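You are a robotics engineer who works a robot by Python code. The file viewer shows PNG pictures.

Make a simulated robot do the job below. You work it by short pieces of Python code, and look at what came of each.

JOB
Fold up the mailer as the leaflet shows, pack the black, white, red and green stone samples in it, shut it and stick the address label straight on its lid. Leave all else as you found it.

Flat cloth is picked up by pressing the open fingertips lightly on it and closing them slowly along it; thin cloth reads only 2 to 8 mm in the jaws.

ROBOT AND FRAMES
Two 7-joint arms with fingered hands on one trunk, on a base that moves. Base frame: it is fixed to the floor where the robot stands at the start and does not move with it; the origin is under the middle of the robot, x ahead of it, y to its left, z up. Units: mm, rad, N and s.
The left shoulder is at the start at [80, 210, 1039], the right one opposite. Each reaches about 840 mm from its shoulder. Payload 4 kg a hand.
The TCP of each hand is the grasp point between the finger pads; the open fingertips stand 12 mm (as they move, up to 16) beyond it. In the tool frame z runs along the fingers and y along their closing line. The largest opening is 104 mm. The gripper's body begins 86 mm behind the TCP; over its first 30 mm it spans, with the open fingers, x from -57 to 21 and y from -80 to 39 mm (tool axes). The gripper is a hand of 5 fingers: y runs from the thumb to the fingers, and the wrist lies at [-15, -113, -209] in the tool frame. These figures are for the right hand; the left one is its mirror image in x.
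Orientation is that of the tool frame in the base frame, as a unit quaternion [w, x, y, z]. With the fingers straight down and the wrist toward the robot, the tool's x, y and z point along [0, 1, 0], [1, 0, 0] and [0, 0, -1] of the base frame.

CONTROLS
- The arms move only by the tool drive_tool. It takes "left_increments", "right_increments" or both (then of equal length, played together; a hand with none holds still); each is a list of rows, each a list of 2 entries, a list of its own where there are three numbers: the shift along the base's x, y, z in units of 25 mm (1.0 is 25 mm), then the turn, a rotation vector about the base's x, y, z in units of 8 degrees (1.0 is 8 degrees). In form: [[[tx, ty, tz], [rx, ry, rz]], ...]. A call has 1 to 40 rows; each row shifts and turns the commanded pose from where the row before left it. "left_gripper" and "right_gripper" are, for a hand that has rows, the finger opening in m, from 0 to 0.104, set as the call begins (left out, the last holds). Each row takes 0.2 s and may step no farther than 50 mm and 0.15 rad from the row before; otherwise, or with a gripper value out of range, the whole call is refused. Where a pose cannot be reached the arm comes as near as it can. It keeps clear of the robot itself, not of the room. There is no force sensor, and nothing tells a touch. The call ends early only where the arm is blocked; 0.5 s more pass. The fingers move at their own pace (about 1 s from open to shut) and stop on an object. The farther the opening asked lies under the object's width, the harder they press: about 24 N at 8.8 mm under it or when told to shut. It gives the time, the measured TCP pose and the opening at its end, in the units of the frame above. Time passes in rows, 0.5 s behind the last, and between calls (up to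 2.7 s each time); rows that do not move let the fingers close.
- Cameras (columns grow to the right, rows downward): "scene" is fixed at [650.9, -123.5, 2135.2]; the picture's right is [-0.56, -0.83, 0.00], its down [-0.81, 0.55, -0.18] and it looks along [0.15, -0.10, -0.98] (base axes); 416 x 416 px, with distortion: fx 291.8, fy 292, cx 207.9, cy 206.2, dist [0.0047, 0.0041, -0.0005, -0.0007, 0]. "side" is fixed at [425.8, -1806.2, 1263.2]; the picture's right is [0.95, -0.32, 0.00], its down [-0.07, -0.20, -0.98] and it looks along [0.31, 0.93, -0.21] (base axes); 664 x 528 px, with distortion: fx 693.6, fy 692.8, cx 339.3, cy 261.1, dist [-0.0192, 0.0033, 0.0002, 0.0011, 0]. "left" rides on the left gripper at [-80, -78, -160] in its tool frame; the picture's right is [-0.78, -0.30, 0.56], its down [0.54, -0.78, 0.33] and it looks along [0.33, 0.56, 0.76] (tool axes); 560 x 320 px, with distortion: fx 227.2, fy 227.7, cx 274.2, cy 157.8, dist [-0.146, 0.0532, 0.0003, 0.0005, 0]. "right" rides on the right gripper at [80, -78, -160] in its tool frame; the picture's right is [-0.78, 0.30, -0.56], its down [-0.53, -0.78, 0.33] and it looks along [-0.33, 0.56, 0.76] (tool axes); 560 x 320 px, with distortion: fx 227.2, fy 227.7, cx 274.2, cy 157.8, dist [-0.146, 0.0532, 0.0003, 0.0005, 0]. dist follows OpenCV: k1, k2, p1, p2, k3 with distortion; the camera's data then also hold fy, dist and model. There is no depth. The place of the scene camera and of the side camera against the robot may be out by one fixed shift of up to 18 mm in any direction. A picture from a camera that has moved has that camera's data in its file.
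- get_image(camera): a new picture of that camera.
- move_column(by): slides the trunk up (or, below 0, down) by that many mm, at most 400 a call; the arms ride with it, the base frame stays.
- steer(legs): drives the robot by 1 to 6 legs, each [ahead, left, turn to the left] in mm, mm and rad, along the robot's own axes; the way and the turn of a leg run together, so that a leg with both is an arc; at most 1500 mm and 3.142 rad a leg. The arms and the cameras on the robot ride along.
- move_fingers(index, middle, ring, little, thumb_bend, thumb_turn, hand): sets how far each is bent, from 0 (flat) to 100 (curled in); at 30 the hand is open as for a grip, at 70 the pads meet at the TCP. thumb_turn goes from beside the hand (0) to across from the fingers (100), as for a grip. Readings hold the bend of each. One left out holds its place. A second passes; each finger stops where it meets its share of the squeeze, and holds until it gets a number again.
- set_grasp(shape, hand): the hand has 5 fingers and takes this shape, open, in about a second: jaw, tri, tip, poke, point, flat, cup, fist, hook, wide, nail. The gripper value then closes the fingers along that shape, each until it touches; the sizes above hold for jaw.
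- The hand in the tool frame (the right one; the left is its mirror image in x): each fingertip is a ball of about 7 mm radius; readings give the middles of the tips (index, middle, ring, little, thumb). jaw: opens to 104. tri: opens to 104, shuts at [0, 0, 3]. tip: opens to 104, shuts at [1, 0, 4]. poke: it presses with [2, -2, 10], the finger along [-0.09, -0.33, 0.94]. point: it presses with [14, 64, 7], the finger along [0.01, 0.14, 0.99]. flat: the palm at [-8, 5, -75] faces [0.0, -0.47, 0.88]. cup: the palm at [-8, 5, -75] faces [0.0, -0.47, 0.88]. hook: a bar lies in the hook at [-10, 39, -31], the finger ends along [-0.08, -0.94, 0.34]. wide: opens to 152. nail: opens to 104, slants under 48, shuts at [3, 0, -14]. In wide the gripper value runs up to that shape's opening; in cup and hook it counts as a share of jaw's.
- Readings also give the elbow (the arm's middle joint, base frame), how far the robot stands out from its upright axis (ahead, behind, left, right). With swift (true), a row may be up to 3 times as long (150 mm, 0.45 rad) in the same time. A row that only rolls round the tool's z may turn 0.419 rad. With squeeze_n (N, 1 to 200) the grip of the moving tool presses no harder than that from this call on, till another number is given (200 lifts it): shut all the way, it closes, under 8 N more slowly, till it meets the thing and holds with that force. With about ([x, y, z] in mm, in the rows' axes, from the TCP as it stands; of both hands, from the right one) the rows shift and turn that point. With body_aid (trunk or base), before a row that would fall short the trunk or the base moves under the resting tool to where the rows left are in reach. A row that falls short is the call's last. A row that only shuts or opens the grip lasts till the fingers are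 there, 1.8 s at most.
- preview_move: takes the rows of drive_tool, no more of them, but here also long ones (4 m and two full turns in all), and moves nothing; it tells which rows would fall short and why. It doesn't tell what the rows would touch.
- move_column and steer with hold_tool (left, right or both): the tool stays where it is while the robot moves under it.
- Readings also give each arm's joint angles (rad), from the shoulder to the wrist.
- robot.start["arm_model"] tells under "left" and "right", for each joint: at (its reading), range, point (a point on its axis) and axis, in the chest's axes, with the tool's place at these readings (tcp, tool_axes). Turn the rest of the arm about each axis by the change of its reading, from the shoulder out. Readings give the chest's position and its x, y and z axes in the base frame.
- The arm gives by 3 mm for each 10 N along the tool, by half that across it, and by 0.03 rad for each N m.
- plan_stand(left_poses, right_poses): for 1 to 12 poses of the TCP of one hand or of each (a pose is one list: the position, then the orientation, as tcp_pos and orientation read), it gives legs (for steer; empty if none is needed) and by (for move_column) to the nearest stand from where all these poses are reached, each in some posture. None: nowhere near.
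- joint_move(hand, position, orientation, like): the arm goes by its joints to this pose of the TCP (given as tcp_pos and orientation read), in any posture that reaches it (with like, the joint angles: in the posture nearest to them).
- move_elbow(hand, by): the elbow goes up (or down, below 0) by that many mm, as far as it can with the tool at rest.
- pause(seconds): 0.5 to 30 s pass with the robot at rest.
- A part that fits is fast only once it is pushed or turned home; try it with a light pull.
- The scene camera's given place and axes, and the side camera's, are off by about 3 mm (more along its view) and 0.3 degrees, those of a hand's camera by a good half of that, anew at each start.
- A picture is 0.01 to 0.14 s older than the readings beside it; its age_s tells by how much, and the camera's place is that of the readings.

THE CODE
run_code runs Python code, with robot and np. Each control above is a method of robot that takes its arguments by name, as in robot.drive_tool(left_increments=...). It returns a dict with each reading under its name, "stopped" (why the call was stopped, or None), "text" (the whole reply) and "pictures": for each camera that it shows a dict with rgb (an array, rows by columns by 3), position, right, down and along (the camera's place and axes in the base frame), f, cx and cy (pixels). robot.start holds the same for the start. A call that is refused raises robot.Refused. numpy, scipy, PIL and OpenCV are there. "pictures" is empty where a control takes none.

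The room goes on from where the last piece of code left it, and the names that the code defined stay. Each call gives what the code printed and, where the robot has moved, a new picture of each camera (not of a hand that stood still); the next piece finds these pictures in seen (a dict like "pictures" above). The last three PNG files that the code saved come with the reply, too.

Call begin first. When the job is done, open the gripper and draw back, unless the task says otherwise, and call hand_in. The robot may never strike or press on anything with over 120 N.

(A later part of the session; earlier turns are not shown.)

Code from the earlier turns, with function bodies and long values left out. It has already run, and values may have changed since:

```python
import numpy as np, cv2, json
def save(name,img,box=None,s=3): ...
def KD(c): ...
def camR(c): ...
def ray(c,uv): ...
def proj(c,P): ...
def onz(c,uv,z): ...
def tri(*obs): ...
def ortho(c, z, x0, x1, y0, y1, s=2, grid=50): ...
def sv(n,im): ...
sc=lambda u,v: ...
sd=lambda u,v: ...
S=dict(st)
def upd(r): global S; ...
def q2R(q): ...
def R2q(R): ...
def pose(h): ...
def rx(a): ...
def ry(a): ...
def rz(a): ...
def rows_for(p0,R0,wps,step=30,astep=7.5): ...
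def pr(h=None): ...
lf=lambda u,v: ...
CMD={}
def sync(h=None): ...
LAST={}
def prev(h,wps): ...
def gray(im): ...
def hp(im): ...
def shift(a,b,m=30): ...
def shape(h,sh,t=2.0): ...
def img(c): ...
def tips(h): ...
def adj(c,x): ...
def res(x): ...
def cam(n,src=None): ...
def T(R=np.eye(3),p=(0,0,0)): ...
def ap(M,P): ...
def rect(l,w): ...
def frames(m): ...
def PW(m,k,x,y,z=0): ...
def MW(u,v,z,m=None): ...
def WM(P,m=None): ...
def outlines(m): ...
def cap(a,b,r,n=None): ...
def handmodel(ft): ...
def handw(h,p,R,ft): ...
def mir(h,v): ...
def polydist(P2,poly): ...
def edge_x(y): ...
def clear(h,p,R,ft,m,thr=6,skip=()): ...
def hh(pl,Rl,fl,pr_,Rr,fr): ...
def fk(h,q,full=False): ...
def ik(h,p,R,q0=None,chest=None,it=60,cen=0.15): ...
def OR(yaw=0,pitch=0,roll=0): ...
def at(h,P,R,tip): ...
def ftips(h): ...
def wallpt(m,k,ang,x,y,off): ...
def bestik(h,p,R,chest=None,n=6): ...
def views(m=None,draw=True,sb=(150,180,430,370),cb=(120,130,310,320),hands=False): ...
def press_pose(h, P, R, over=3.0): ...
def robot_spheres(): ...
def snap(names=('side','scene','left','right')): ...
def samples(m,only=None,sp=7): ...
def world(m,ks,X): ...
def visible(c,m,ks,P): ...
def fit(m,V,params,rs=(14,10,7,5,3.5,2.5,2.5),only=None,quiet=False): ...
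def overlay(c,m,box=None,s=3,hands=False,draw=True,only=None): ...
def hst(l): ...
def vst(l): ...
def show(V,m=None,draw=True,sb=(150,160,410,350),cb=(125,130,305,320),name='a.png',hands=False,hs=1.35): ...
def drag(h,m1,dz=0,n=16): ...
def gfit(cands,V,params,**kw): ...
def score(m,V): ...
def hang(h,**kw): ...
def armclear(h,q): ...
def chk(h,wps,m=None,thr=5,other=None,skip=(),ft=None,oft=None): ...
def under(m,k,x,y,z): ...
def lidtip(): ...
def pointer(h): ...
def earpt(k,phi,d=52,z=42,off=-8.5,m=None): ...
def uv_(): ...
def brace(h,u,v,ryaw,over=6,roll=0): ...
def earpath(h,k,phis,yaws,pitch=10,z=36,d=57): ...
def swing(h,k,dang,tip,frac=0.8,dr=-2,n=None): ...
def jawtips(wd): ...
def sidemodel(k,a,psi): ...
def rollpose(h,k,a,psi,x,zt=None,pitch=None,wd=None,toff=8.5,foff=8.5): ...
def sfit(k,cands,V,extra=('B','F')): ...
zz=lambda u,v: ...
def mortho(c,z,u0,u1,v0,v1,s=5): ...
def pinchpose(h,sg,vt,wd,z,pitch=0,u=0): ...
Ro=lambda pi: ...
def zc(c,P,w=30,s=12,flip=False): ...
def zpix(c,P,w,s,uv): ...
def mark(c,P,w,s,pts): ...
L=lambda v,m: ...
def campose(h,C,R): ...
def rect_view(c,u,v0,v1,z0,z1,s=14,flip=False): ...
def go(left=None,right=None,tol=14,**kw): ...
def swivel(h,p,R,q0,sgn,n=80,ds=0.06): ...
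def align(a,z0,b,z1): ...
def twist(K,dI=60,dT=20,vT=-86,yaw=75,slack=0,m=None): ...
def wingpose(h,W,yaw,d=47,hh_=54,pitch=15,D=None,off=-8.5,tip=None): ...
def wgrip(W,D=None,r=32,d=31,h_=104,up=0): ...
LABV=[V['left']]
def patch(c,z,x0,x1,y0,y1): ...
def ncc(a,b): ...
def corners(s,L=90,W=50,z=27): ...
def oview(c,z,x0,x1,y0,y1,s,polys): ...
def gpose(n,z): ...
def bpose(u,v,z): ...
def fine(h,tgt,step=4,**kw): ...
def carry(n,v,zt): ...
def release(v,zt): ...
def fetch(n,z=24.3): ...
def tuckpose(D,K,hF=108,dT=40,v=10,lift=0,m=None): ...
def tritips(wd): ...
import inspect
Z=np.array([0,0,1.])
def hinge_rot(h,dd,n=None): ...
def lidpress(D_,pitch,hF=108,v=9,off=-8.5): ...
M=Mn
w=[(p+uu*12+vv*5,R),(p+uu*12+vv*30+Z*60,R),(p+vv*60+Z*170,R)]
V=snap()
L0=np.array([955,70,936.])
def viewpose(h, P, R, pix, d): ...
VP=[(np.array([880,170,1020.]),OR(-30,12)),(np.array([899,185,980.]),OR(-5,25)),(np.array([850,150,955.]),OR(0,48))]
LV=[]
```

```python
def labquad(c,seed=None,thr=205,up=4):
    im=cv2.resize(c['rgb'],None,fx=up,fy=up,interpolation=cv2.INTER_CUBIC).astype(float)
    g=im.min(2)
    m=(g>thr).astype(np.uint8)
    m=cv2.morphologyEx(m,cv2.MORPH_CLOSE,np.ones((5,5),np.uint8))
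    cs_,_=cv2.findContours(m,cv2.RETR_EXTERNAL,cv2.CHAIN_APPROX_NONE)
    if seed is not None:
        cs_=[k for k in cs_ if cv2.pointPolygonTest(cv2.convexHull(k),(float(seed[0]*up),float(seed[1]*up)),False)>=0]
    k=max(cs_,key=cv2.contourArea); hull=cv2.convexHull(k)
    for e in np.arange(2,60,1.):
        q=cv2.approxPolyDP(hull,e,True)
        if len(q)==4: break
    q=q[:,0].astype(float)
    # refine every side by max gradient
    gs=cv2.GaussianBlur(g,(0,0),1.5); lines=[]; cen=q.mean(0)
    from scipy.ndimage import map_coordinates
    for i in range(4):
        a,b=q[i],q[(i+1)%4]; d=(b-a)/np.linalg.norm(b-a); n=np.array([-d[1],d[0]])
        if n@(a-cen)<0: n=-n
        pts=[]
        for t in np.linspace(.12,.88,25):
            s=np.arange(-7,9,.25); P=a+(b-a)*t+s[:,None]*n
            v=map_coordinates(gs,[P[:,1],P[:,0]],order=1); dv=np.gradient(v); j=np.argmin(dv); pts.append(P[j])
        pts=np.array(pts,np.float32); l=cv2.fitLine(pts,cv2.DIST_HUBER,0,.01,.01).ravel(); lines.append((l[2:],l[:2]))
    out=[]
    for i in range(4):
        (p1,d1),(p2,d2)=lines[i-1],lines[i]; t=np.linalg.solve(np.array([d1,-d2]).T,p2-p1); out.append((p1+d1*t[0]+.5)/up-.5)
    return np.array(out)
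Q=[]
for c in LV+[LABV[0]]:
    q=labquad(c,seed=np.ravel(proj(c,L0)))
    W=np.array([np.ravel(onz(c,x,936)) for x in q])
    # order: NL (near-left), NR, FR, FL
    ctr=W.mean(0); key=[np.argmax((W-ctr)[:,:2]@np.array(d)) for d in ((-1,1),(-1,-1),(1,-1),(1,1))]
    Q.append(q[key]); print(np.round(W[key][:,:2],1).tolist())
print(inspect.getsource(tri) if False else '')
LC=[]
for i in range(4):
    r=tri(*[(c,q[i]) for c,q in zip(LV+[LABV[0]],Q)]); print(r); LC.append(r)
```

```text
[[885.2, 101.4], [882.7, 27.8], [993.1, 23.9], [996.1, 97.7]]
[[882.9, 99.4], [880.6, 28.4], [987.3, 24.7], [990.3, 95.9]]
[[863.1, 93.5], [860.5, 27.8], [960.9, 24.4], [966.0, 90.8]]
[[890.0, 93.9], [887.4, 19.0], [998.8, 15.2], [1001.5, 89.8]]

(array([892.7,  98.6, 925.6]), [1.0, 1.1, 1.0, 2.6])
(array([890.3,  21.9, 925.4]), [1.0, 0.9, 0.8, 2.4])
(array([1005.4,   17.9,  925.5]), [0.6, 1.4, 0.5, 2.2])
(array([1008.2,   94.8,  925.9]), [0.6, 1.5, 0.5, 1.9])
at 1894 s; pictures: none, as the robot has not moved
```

```python
LCc=np.array([r[0] for r in LC])
a=ortho(LV[1],924,860,1060,-20,140,4,20); b=ortho(LV[2],851,860,1060,-20,140,4,20); c_=ortho(LV[0],924,860,1060,-20,140,4,20)
sv('a.png',hst([a,c_,b]))
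def px(i,x,y):
    ox,oy=[(0,0),(760,0),(0,640)][i]; return np.array([180+(x-ox+.5)/2-.5,(y-oy+.5)/2-.5])
print('bar left',tri((LV[0],px(0,311,350)),(LV[1],px(1,1147,351)),(LV[2],px(2,315,994))))
print('bar right',tri((LV[0],px(0,400,233)),(LV[1],px(1,1337,230)),(LV[2],px(2,488,896))))
print('bottom left',tri((LV[0],px(0,339,398)),(LV[1],px(1,1176,424)),(LV[2],px(2,371,1091))))
print('bottom right',tri((LV[1],px(1,1366,311)),(LV[2],px(2,563,992))))
```

```text
bar left (array([919.7, 108.4, 922.8]), [0.8, 0.8, 0.7])
bar right (array([914.4,  10.3, 921.2]), [1.0, 0.9, 0.1])
bottom left (array([927.3, 116.6, 850.4]), [1.1, 0.8, 1.9])
bottom right (array([919.9,   1.8, 853.9]), [0.4, 0.4])
at 1894 s; pictures: a.png
```

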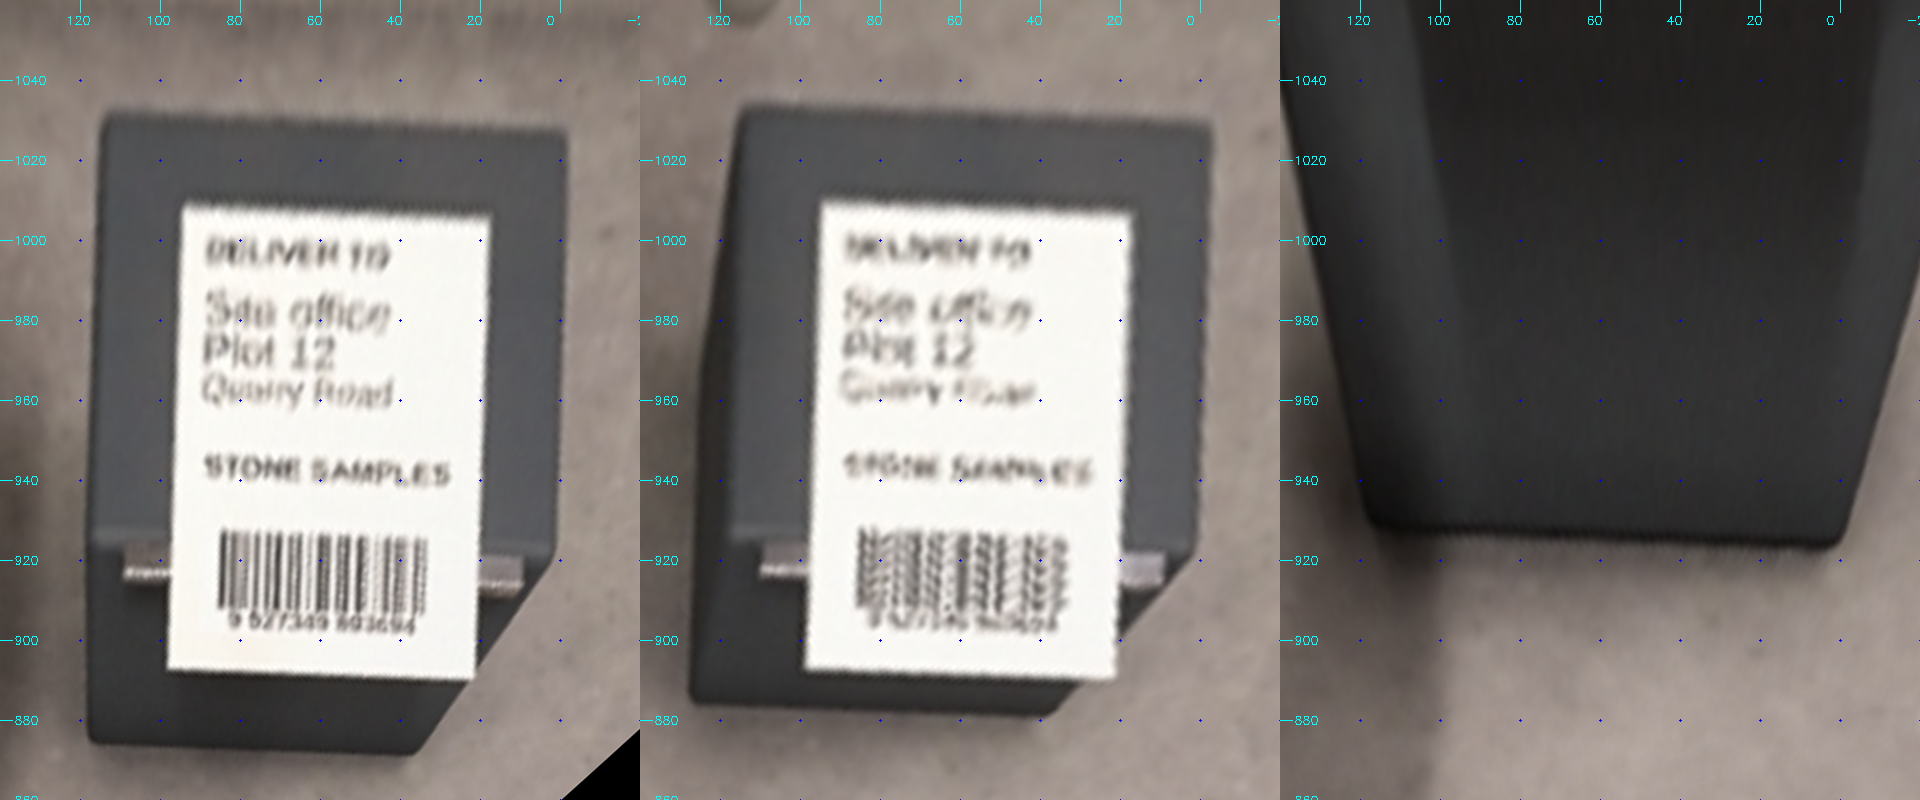

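```python
go(left=[(np.array([790,70,1060.]),OR(-45,15))],step=20,astep=6,hold=2)
for i in range(3): upd(robot.pause(seconds=30))
V0=snap(); Ma=gfit([M],V0,['x','y','h','D'])
p,R=CMD['right']
go(right=[(p+Z*10,R)],step=1.5,hold=2)
go(right=[(p+Z*45,R)],step=6,hold=5)
V=snap(); Mn=gfit([dict(M,D=90),dict(M,D=86)],V,['x','y','h','D']); show(V,Mn,hands=False,draw=False)
sv('b.png',hst([overlay(V0['side'],M,box=(175,235,300,310),s=7,draw=False),overlay(V['side'],M,box=(175,235,300,310),s=7,draw=False)]))
```

```text
left err [ 2.1 -1.8 -0.3] 0.3
best 0.862 {'x': 697.9, 'y': -185.8, 'h': 15.2, 'D': 92.1}
right err [ 1.3 -0.4 -0.7] 0.1
right err [ 0.1  0.4 -1.8] 0.1
best 0.869 {'x': 697.2, 'y': -186.7, 'h': 15.3, 'D': 91.9}
at 1991 s; pictures: scene, right, left, side, a.png, b.png
```

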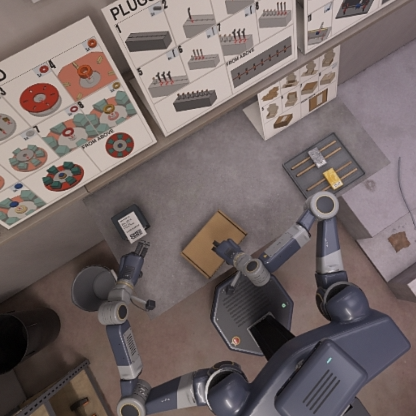

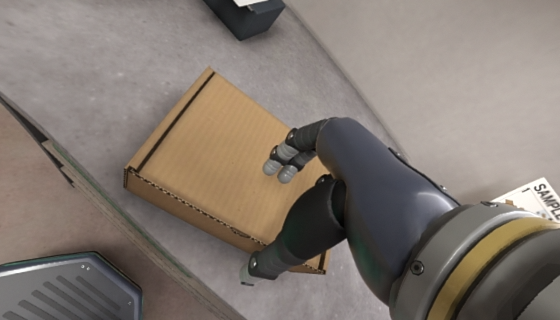

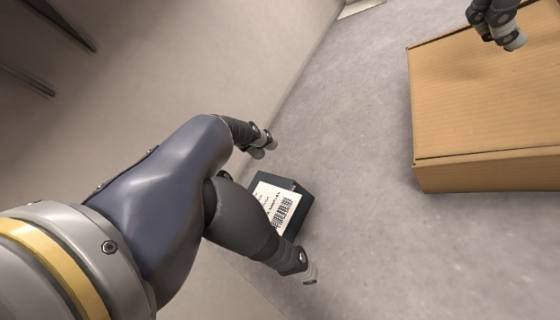

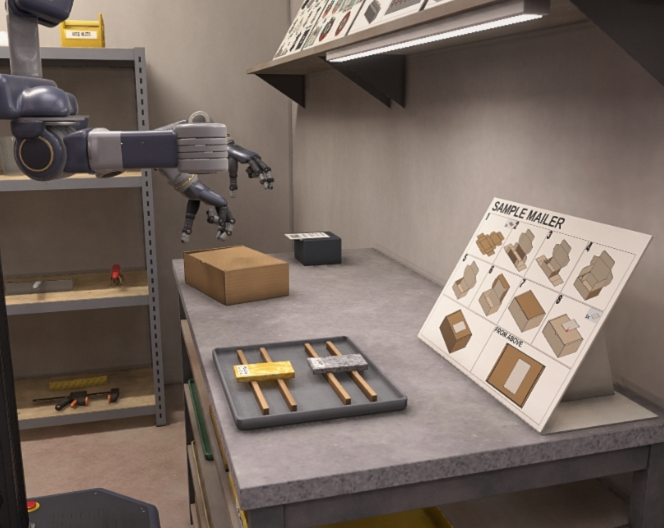

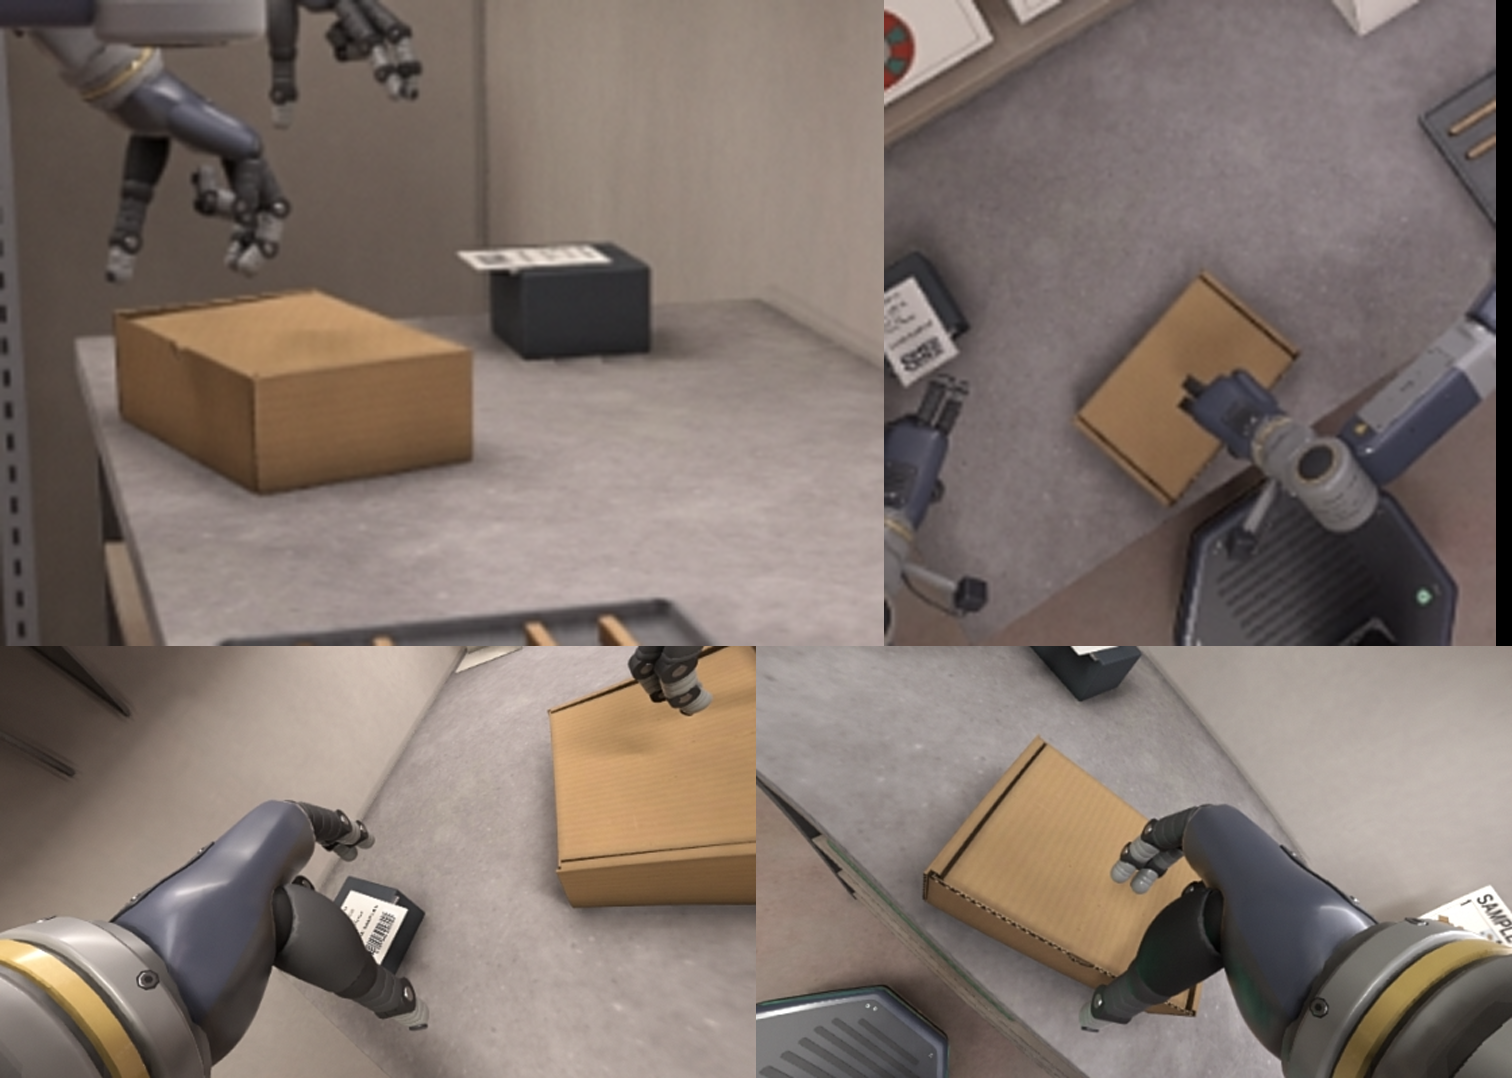

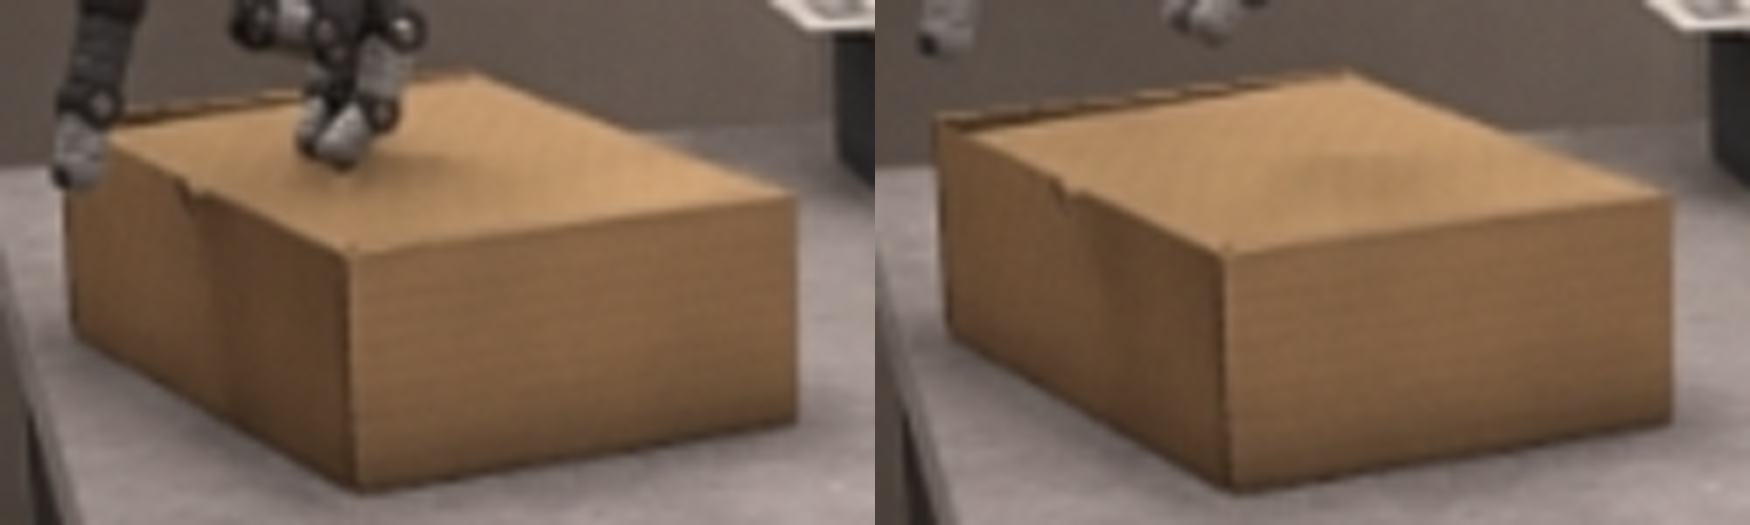

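```python
M=Mn; uu,vv=uv_()
cs=V['side']; 
sv('a.png',overlay(cs,M,box=(410,190,664,440),s=5,draw=False))
Lf=tri((V['side'],np.array([515,372.])),(V['scene'],np.array([316,97.])))
print(Lf)
for yaw,pitch in [(-45,30),(-55,40),(-60,25)]:
    t=viewpose('right',Lf[0],OR(yaw,pitch),(170,130),300); print(np.round(t[0]),prev('right',[(CMD['right'][0]+Z*80,CMD['right'][1]),t])[:200])
```

```text
(array([ 986.1, -967.2,  896.6]), [5.3, 5.3])
[ 834. -971.  957.] every row is in reach
right fingertips at the last pose, as now bent (base frame): [[859.0, -985.0, 967.0], [847.0, -998.0, 969.0], [791.0, -964.0, 1006.0], [780.0, -969.0, 1010.0], [793.0, -938.0, 92
[ 831. -937.  937.] every row is in reach
right fingertips at the last pose, as now bent (base frame): [[852.0, -954.0, 952.0], [838.0, -964.0, 954.0], [786.0, -916.0, 979.0], [774.0, -919.0, 983.0], [801.0, -903.0, 897.
[ 841. -937.  965.] every row is in reach
right fingertips at the last pose, as now bent (base frame): [[863.0, -957.0, 974.0], [848.0, -966.0, 975.0], [804.0, -922.0, 1018.0], [793.0, -924.0, 1023.0], [810.0, -892.0, 93
at 1991 s; pictures: scene, side, a.png
```

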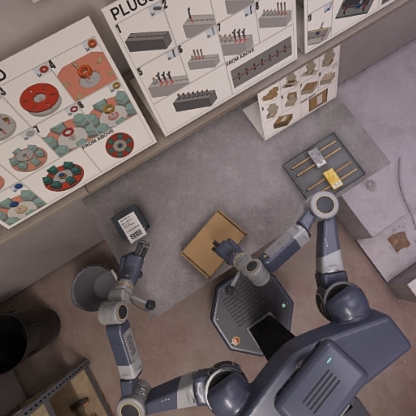

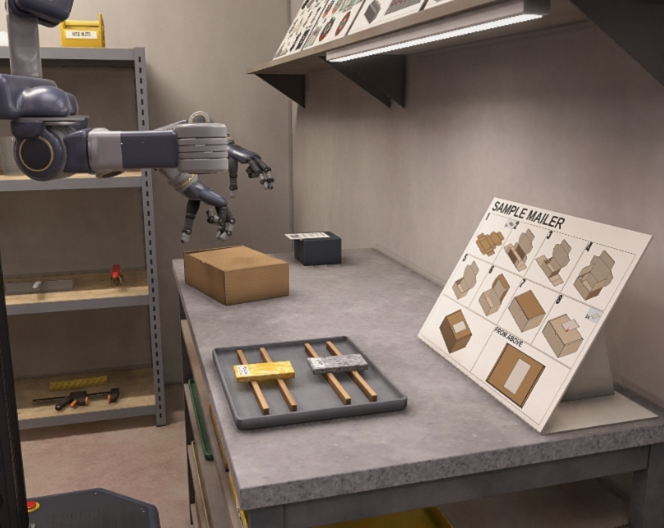

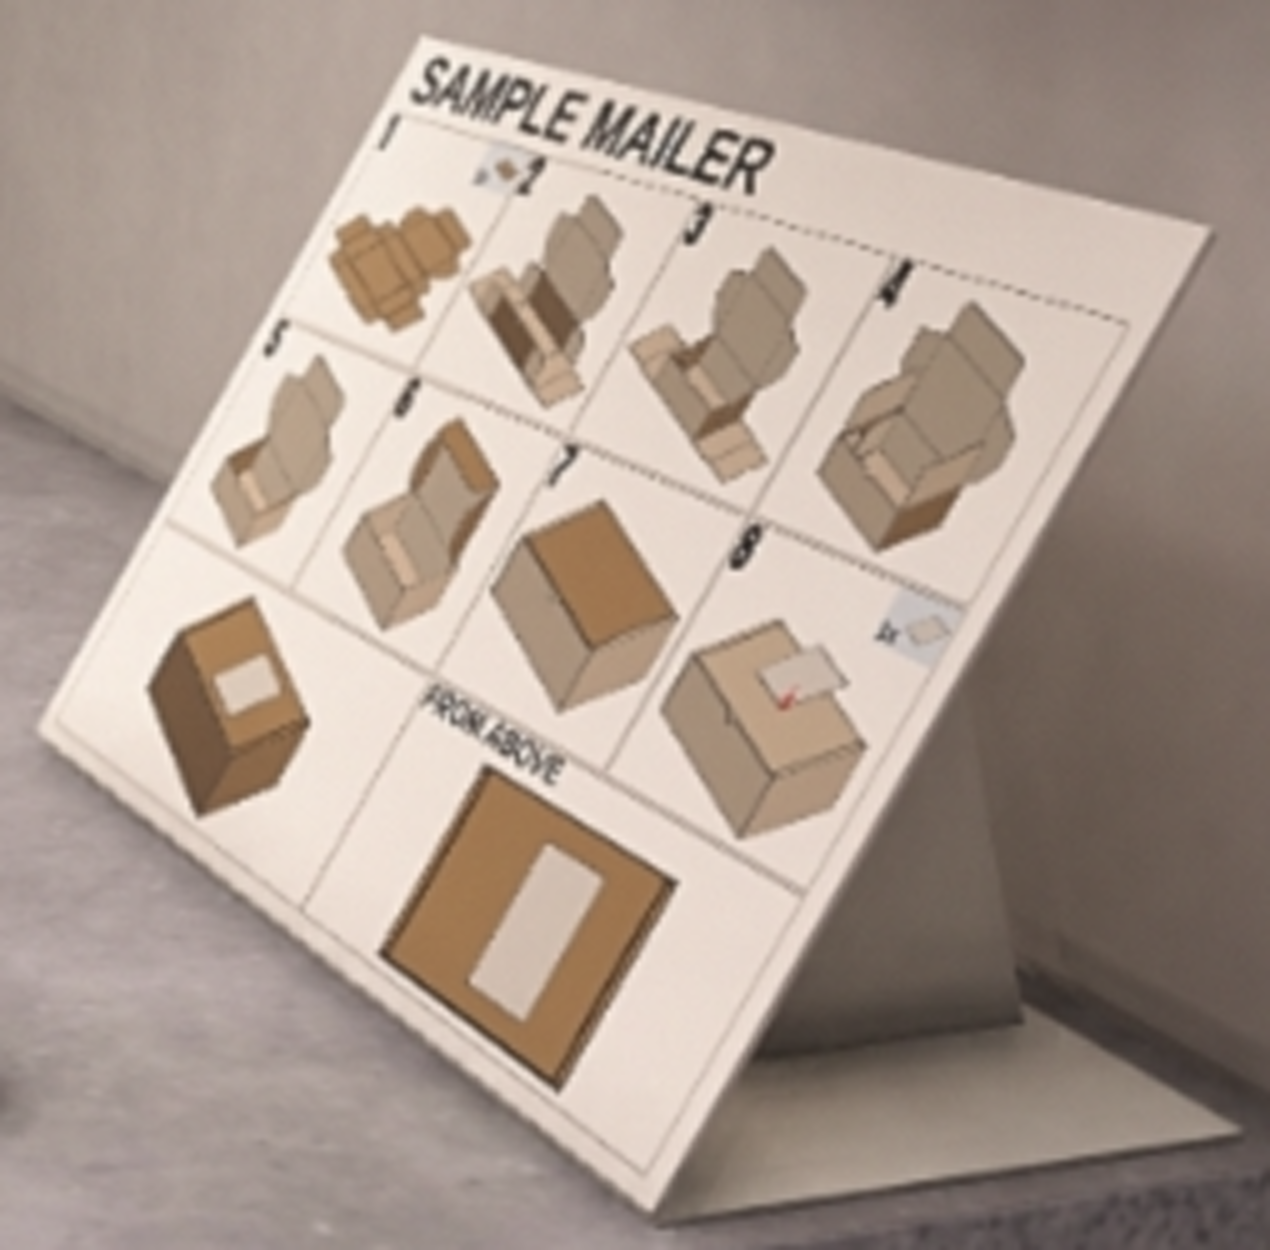

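```python
box=np.float32([[81.5,124],[81.5,-124],[-81.5,-124],[-81.5,124]])  # (u,v): back-left, back-right, front-right, front-left
Hh=cv2.getPerspectiveTransform(np.float32([[486,768],[677,882],[558,1091],[383,953]]),box)
l=cv2.perspectiveTransform(np.float32([[[549,842],[605,878],[524,1022],[470,984]]]),Hh)[0]; print(l,l.mean(0))
Hh=cv2.getPerspectiveTransform(np.float32([[254,598],[309,720],[233,749],[183,633]]),box)
l=cv2.perspectiveTransform(np.float32([[[265,655],[281,694],[229,716],[213,675]]]),Hh)[0]; print(l,l.mean(0))
```

```text
[[ 58.9  14.5]
 [ 58.2 -58.3]
 [-57.8 -58.7]
 [-59.5  13.7]] [ -0.1 -22.2]
[[ 55.5  17.5]
 [ 52.9 -61. ]
 [-61.5 -62.3]
 [-58.1  23.1]] [ -2.8 -20.7]
at 1991 s; pictures: none, as the robot has not moved
```

```python
LN=(LCc[0]+LCc[1])/2; la=((LCc[2]+LCc[3])/2-LN); la[2]=0; la/=np.linalg.norm(la); lyaw=np.degrees(np.arctan2(la[1],la[0])); lb=np.array([-la[1],la[0],0])
print(LN,lyaw)
def labpinch(pitch,dep=16,side=0,back=0,dz=0):
    R=OR(lyaw,pitch); return at('left',LN+la*(dep-back)+lb*side+Z*dz,R,np.array([0,0,3.3]))
for pitch,side in [(55,0),(55,8),(52,0),(52,8),(50,0)]:
    w=[labpinch(pitch,side=side,back=70,dz=40),labpinch(pitch,side=side,back=45),labpinch(pitch,side=side)]
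    print(pitch,side,prev('left',w)[:60])
    chk('left',w,M,thr=40,ft=tritips(20))
    p,R=w[-1]; print('cam',np.round(WM(p+R@np.array([-80,-78,-160]))))
```

```text
[891.5  60.3 925.5] -1.945399779374962
55 0 every row is in reach
left fingertips at the last pose, as n
0 [835.  62. 967.] ik 0.0 0.47 arm 83 hh 131 {}
1 [860.  61. 927.] ik 0.0 0.68 arm 47 hh 132 {'BL:cam': 31.5, 'L:cam': 29.3, 'L2:cam': 29.3, 'L3:cam': 34.7, 'disp:index_m': 34.1, 'disp:index': 24.3, 'disp:middle_m': 32.1, 'disp:middle': 23.7}
2 [905.  60. 927.] ik 0.0 1.13 arm 41 hh 135 {'B:cam': 23.4, 'BL:cam': 20.9, 'L:cam': 17.9, 'L2:cam': 17.9, 'L3:cam': 22.9, 'D:cam': 28.0, 'WL:cam': 28.0, 'disp:index_p': 36.9, 'disp:index_m': 16.4, 'disp:index': 0.0, 'disp:middle_m': 18.3, 'disp:middle': 0.0, 'disp:ring_p': 30.4, 'disp:ring_m': 24.6, 'disp:ring': 25.9, 'disp:little_p': 35.9, 'disp:little_m': 34.6, 'disp:little': 36.2, 'disp:thumb': -2.1}
cam [ 74. 159. 104.]
55 8 every row is in reach
left fingertips at the last pose, as n
0 [835.  70. 967.] ik 0.0 0.45 arm 83 hh 139 {}
1 [860.  69. 927.] ik 0.0 0.64 arm 47 hh 140 {'BL:cam': 37.7, 'L:cam': 36.2, 'L2:cam': 36.2, 'disp:index_m': 33.9, 'disp:index': 24.0, 'disp:middle_m': 31.9, 'disp:middle': 23.4}
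2 [905.  68. 927.] ik 0.0 1.07 arm 41 hh 143 {'B:cam': 28.8, 'BL:cam': 27.1, 'L:cam': 24.3, 'L2:cam': 24.3, 'L3:cam': 29.6, 'D:cam': 34.7, 'WL:cam': 34.7, 'disp:index_p': 36.9, 'disp:index_m': 16.4, 'disp:index': 0.0, 'disp:middle_m': 18.3, 'disp:middle': 0.0, 'disp:ring_p': 30.3, 'disp:ring_m': 24.4, 'disp:ring': 25.7, 'disp:little_p': 35.7, 'disp:little_m': 34.3, 'disp:little': 36.0, 'disp:thumb': -2.3}
cam [ 76. 166. 104.]
52 0 every row is in reach
left fingertips at the last pose, as n
0 [835.  62. 968.] ik 0.0 0.54 arm 91 hh 131 {}
1 [860.  61. 928.] ik 0.0 0.72 arm 56 hh 130 {'BL:cam': 36.8, 'L:cam': 34.1, 'L2:cam': 34.1, 'L3:cam': 39.0, 'disp:index_m': 32.6, 'disp:index': 23.5, 'disp:middle_m': 30.4, 'disp:middle': 22.9}
2 [905.  60. 928.] ik 0.0 1.11 arm 50 hh 134 {'B:cam': 28.5, 'BL:cam': 27.3, 'L:cam': 23.9, 'L2:cam': 23.9, 'L3:cam': 28.3, 'D:cam': 33.1, 'WL:cam': 33.1, 'disp:index_p': 37.1, 'disp:index_m': 16.0, 'disp:index': -0.5, 'disp:middle_m': 17.7, 'disp:middle': -0.5, 'disp:ring_p': 30.5, 'disp:ring_m': 24.5, 'disp:ring': 25.8, 'disp:little_p': 35.9, 'disp:little_m': 34.5, 'disp:little': 36.1, 'disp:thumb': -1.4}
cam [ 75. 158. 114.]
52 8 every row is in reach
left fingertips at the last pose, as n
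0 [835.  70. 968.] ik 0.0 0.51 arm 91 hh 138 {}
1 [860.  69. 928.] ik 0.0 0.69 arm 57 hh 138 {'disp:index_m': 32.4, 'disp:index': 23.2, 'disp:middle_m': 30.2, 'disp:middle': 22.6}
2 [905.  68. 928.] ik 0.0 1.07 arm 50 hh 141 {'B:cam': 33.3, 'BL:cam': 32.8, 'L:cam': 29.6, 'L2:cam': 29.6, 'L3:cam': 34.3, 'D:cam': 39.2, 'WL:cam': 39.2, 'disp:index_p': 37.1, 'disp:index_m': 16.0, 'disp:index': -0.5, 'disp:middle_m': 17.7, 'disp:middle': -0.5, 'disp:ring_p': 30.5, 'disp:ring_m': 24.3, 'disp:ring': 25.5, 'disp:little_p': 35.8, 'disp:little_m': 34.3, 'disp:little': 35.9, 'disp:thumb': -1.6}
cam [ 78. 166. 114.]
50 0 every row is in reach
left fingertips at the last pose, as n
0 [835.  62. 968.] ik 0.0 0.57 arm 96 hh 130 {}
1 [860.  61. 928.] ik 0.0 0.74 arm 61 hh 129 {'L:cam': 37.8, 'L2:cam': 37.8, 'disp:index_m': 31.6, 'disp:index': 23.0, 'disp:middle_m': 29.3, 'disp:middle': 22.4}
2 [905.  60. 928.] ik 0.0 1.08 arm 54 hh 133 {'B:cam': 32.4, 'BL:cam': 32.0, 'L:cam': 28.5, 'L2:cam': 28.5, 'L3:cam': 32.4, 'D:cam': 37.0, 'WL:cam': 37.0, 'disp:index_p': 37.3, 'disp:index_m': 15.7, 'disp:index': -0.9, 'disp:middle_m': 17.3, 'disp:middle': -0.9, 'disp:ring_p': 30.7, 'disp:ring_m': 24.5, 'disp:ring': 25.7, 'disp:little_p': 36.0, 'disp:little_m': 34.5, 'disp:little': 36.0, 'disp:thumb': -0.9}
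cam [ 77. 158. 120.]
at 1991 s; pictures: scene, side
```

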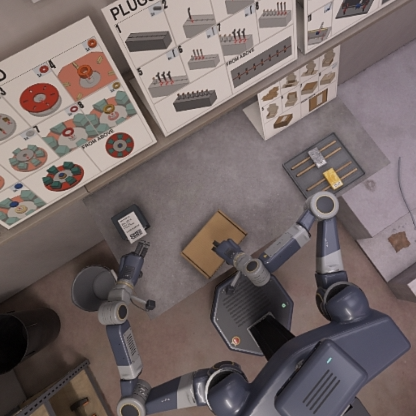

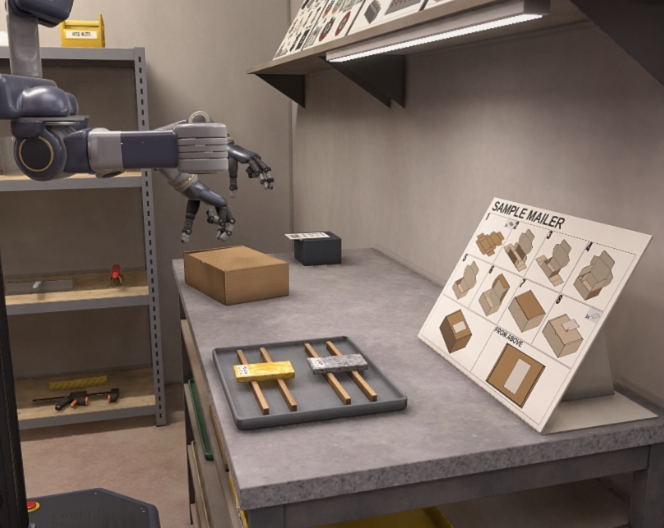

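```python
wr=[(CMD['right'][0]+Z*50,CMD['right'][1]),(np.array([740,-400,1080.]),OR(55,5))]
print(prev('right',wr)[:60])
go(right=wr,step=20)
w=[labpinch(55,side=2,back=70,dz=45),labpinch(55,side=2,back=45)]
go(left=w[:1],step=20,astep=6,left_gripper=0.022,hold=4)
sync('left')
print(fine('left',w[1],step=8))
print(np.round(ftips('left'),1),S['left_grip_width']); print(np.round(tips('left'),1)); pr('left')
V=snap(); show(V,M,hands=True,draw=False,sb=(200,170,400,316))
```

```text
every row is in reach
right fingertips at the last pose, as 
right err [-0.8 -1.4  0.4] 0.3
left err [ 2.5 -0.3 -0.5] 0.4
[-0.7 -0.6 -0.6]
[[  9.5  18.6   3.7]
 [ -8.9  17.7   3.1]
 [-24.7  -6.7 -55.7]
 [-36.9  -8.2 -61.7]
 [  0.2 -17.7   2.7]] 21.8
[[872.4  52.7 940. ]
 [872.2  71.1 939.5]
 [810.7  89.5 952.9]
 [805.4 102.  955.1]
 [851.3  62.8 910.7]]
left tcp [859.2  62.7 926.8] z [0.82, -0.04, -0.57] y [0.57, -0.02, 0.82] w 21.8 elb [323.7, 107.3, 900.8] q [1.24, 0.27, -1.27, 1.61, 0.22, -0.08, 0.04]
t 1999.7
at 2000 s; pictures: scene, right, left, side, a.png
```

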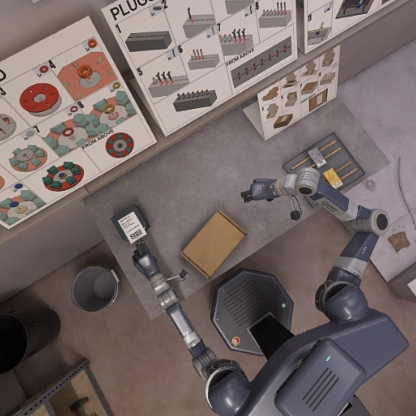

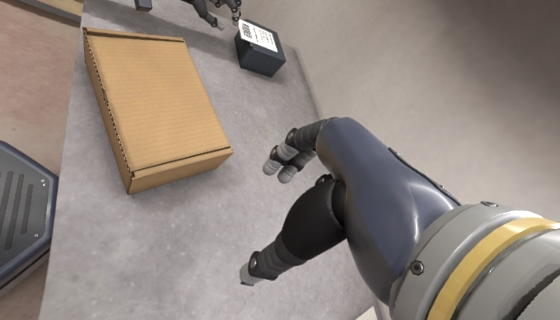

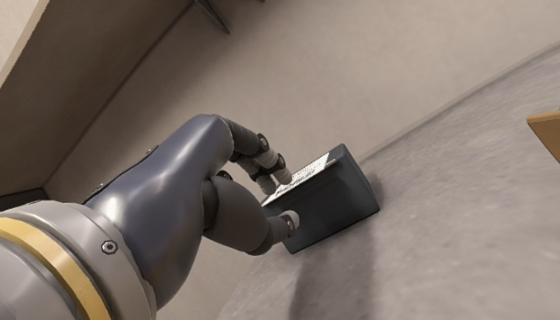

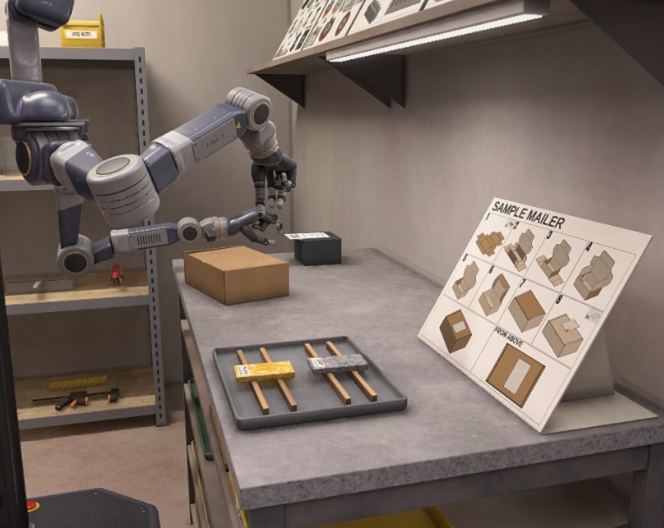

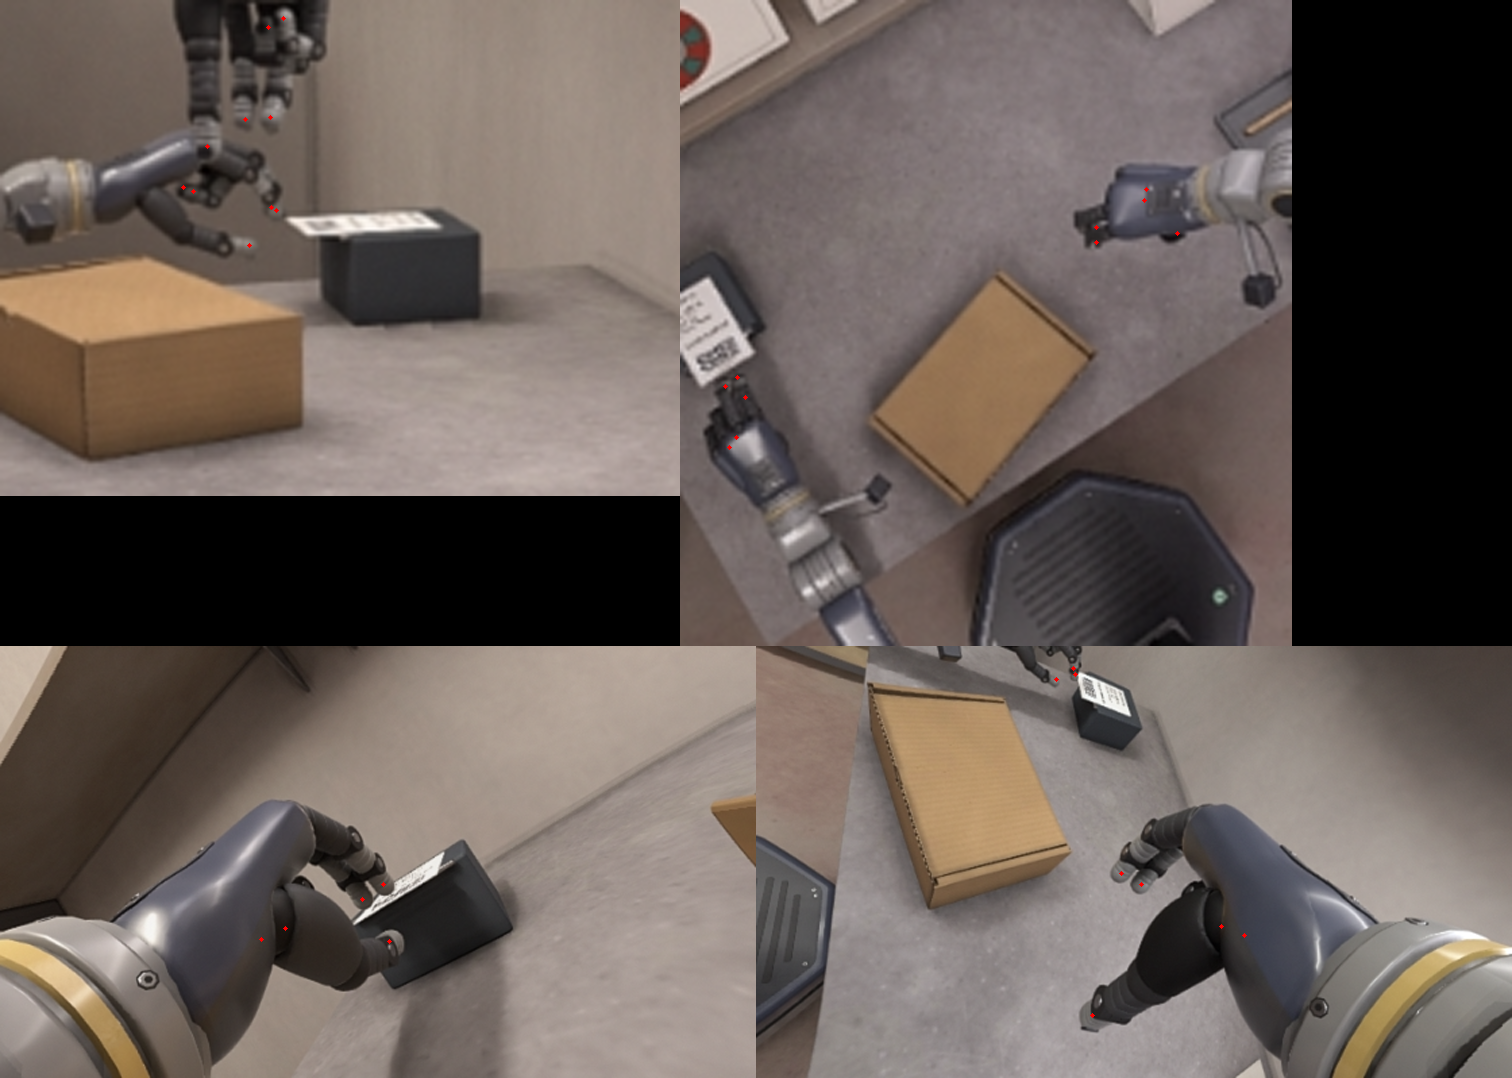

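```python
print(fine('left',labpinch(55,side=2,back=12),step=4))
print(fine('left',labpinch(55,side=2,back=0.5),step=2))
print(np.round(tips('left')[[0,1,4]],1))
V=snap()
def drawlab(c,box,s,C=None):
    C=LCc if C is None else C
    im=overlay(c,M,box=box,s=s,draw=False,hands=True); im=np.ascontiguousarray(np.array(im))
    for i in range(4):
        for t in np.linspace(0,1,20):
            q=np.ravel(proj(c,C[i]*(1-t)+C[(i+1)%4]*t)); cv2.circle(im,(int((q[0]-box[0]+.5)*s),int((q[1]-box[1]+.5)*s)),1,(0,0,255),-1)
    return im
sv('a.png',hst([drawlab(V['left'],(220,110,400,270),5),drawlab(V['side'],(250,200,350,280),10)]))
```

```text
left err [ 0.5 -0.2 -1.7] 0.5
[-0.7 -0.2  0.3]
[-1.1 -0.  -0. ]
[[916.6  51.8 940.6]
 [916.3  70.2 940.1]
 [895.4  61.9 911.3]]
at 2004 s; pictures: scene, left, side, a.png
```

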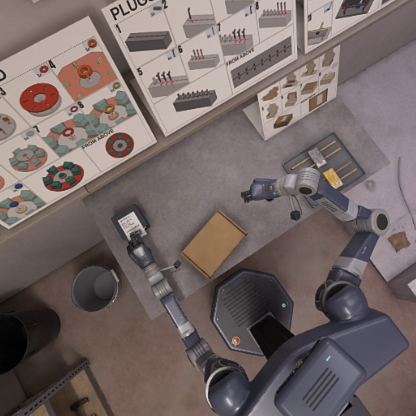

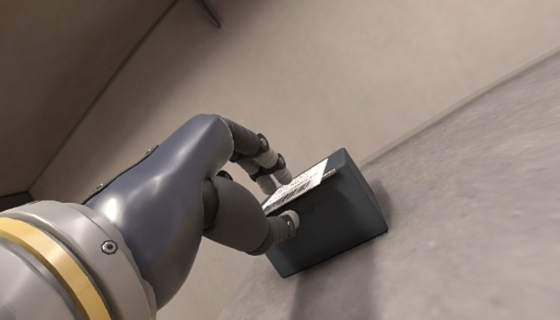

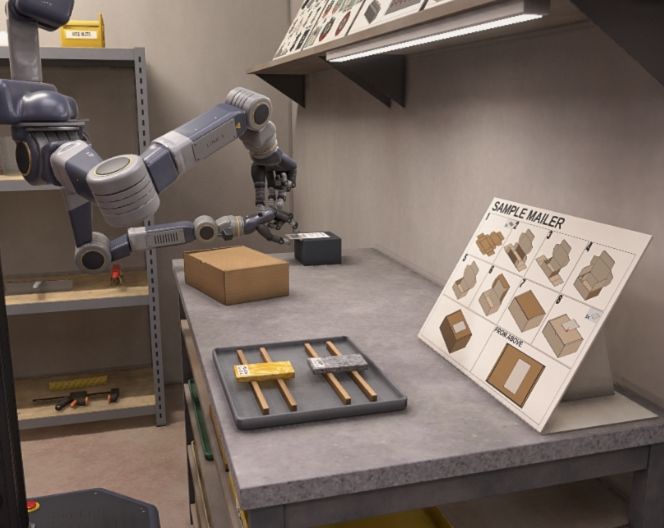

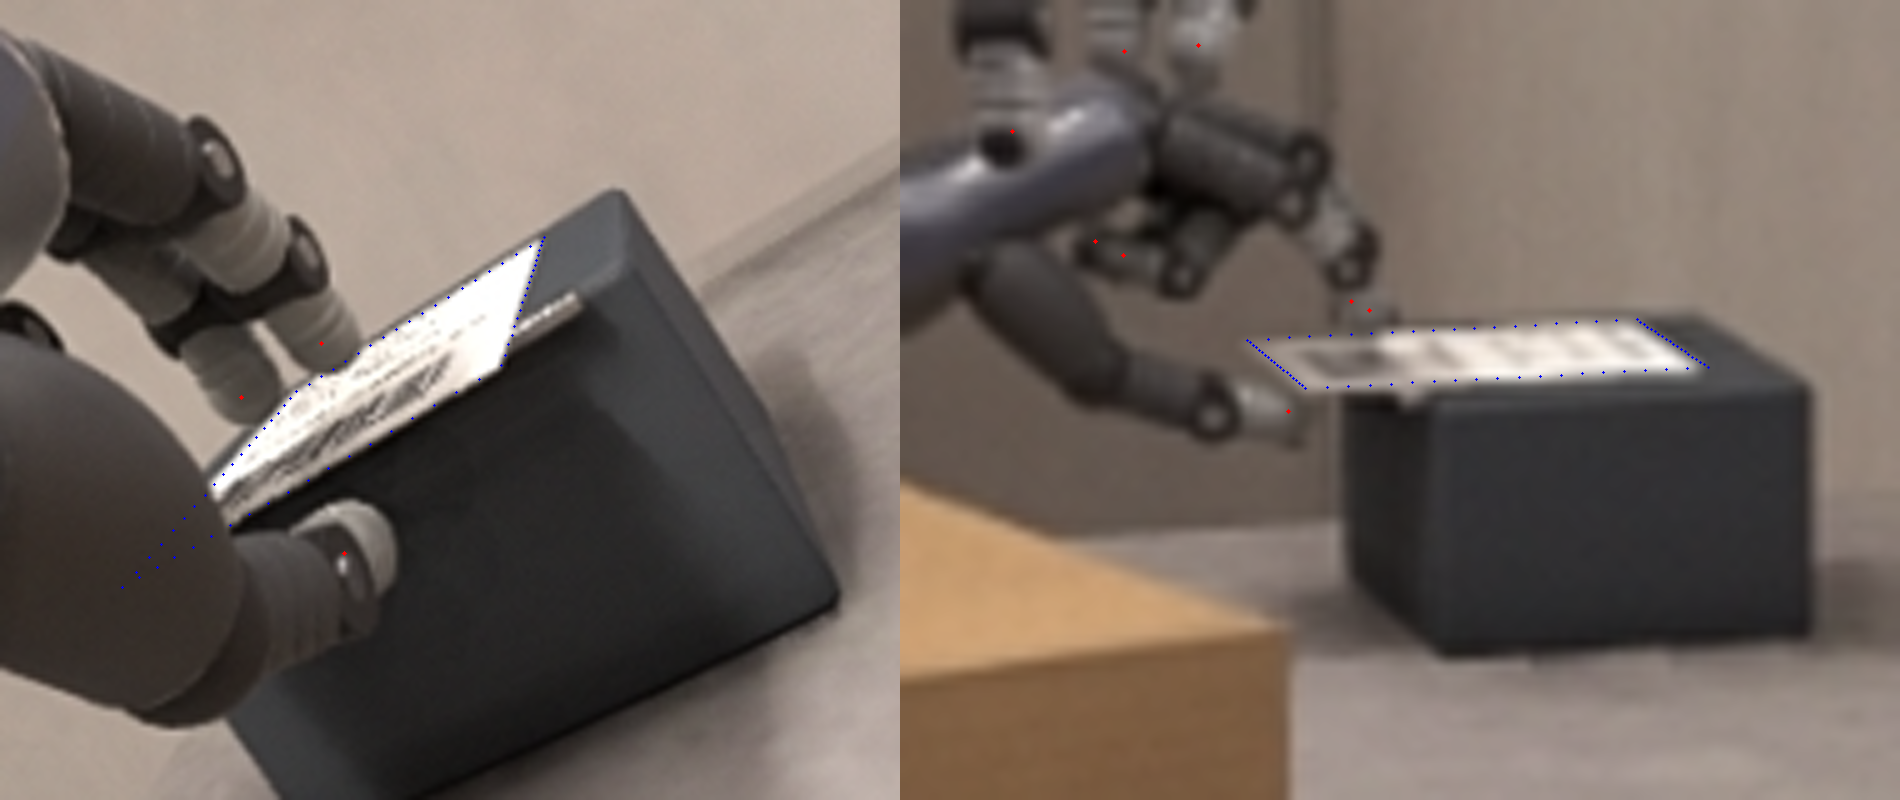

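```python
print(fine('left',labpinch(55,side=2,back=-2),step=1))
p,R=CMD['left']
Pq=pose('left')
sync('left') if False else None
r=upd(robot.drive_tool(left_increments=[[[0,0,0],[0,0,0]]]*4,left_gripper=0.010,squeeze_n=7))
print(S['left_grip_width'],np.round(tips('left')[[0,1,4]],1))
r=upd(robot.drive_tool(left_increments=[[[0,0,0],[0,0,0]]]*10,left_gripper=0.0,squeeze_n=7))
print(S['left_grip_width'],np.round(tips('left')[[0,1,4]],1), pose('left')[0]-Pq[0])
V=snap()
sv('a.png',hst([drawlab(V['left'],(220,110,400,270),5),drawlab(V['side'],(250,200,350,280),10)]))
```

```text
[-0.  -0.1 -0.1]
9.2 [[916.8  52.2 935.5]
 [916.9  70.6 934. ]
 [901.5  61.7 915.3]]
2.5 [[913.9  51.7 931.7]
 [915.2  70.6 932.7]
 [904.3  62.1 919. ]] [-0.2 -0.1  0.5]
at 2010 s; pictures: scene, left, side, a.png
```

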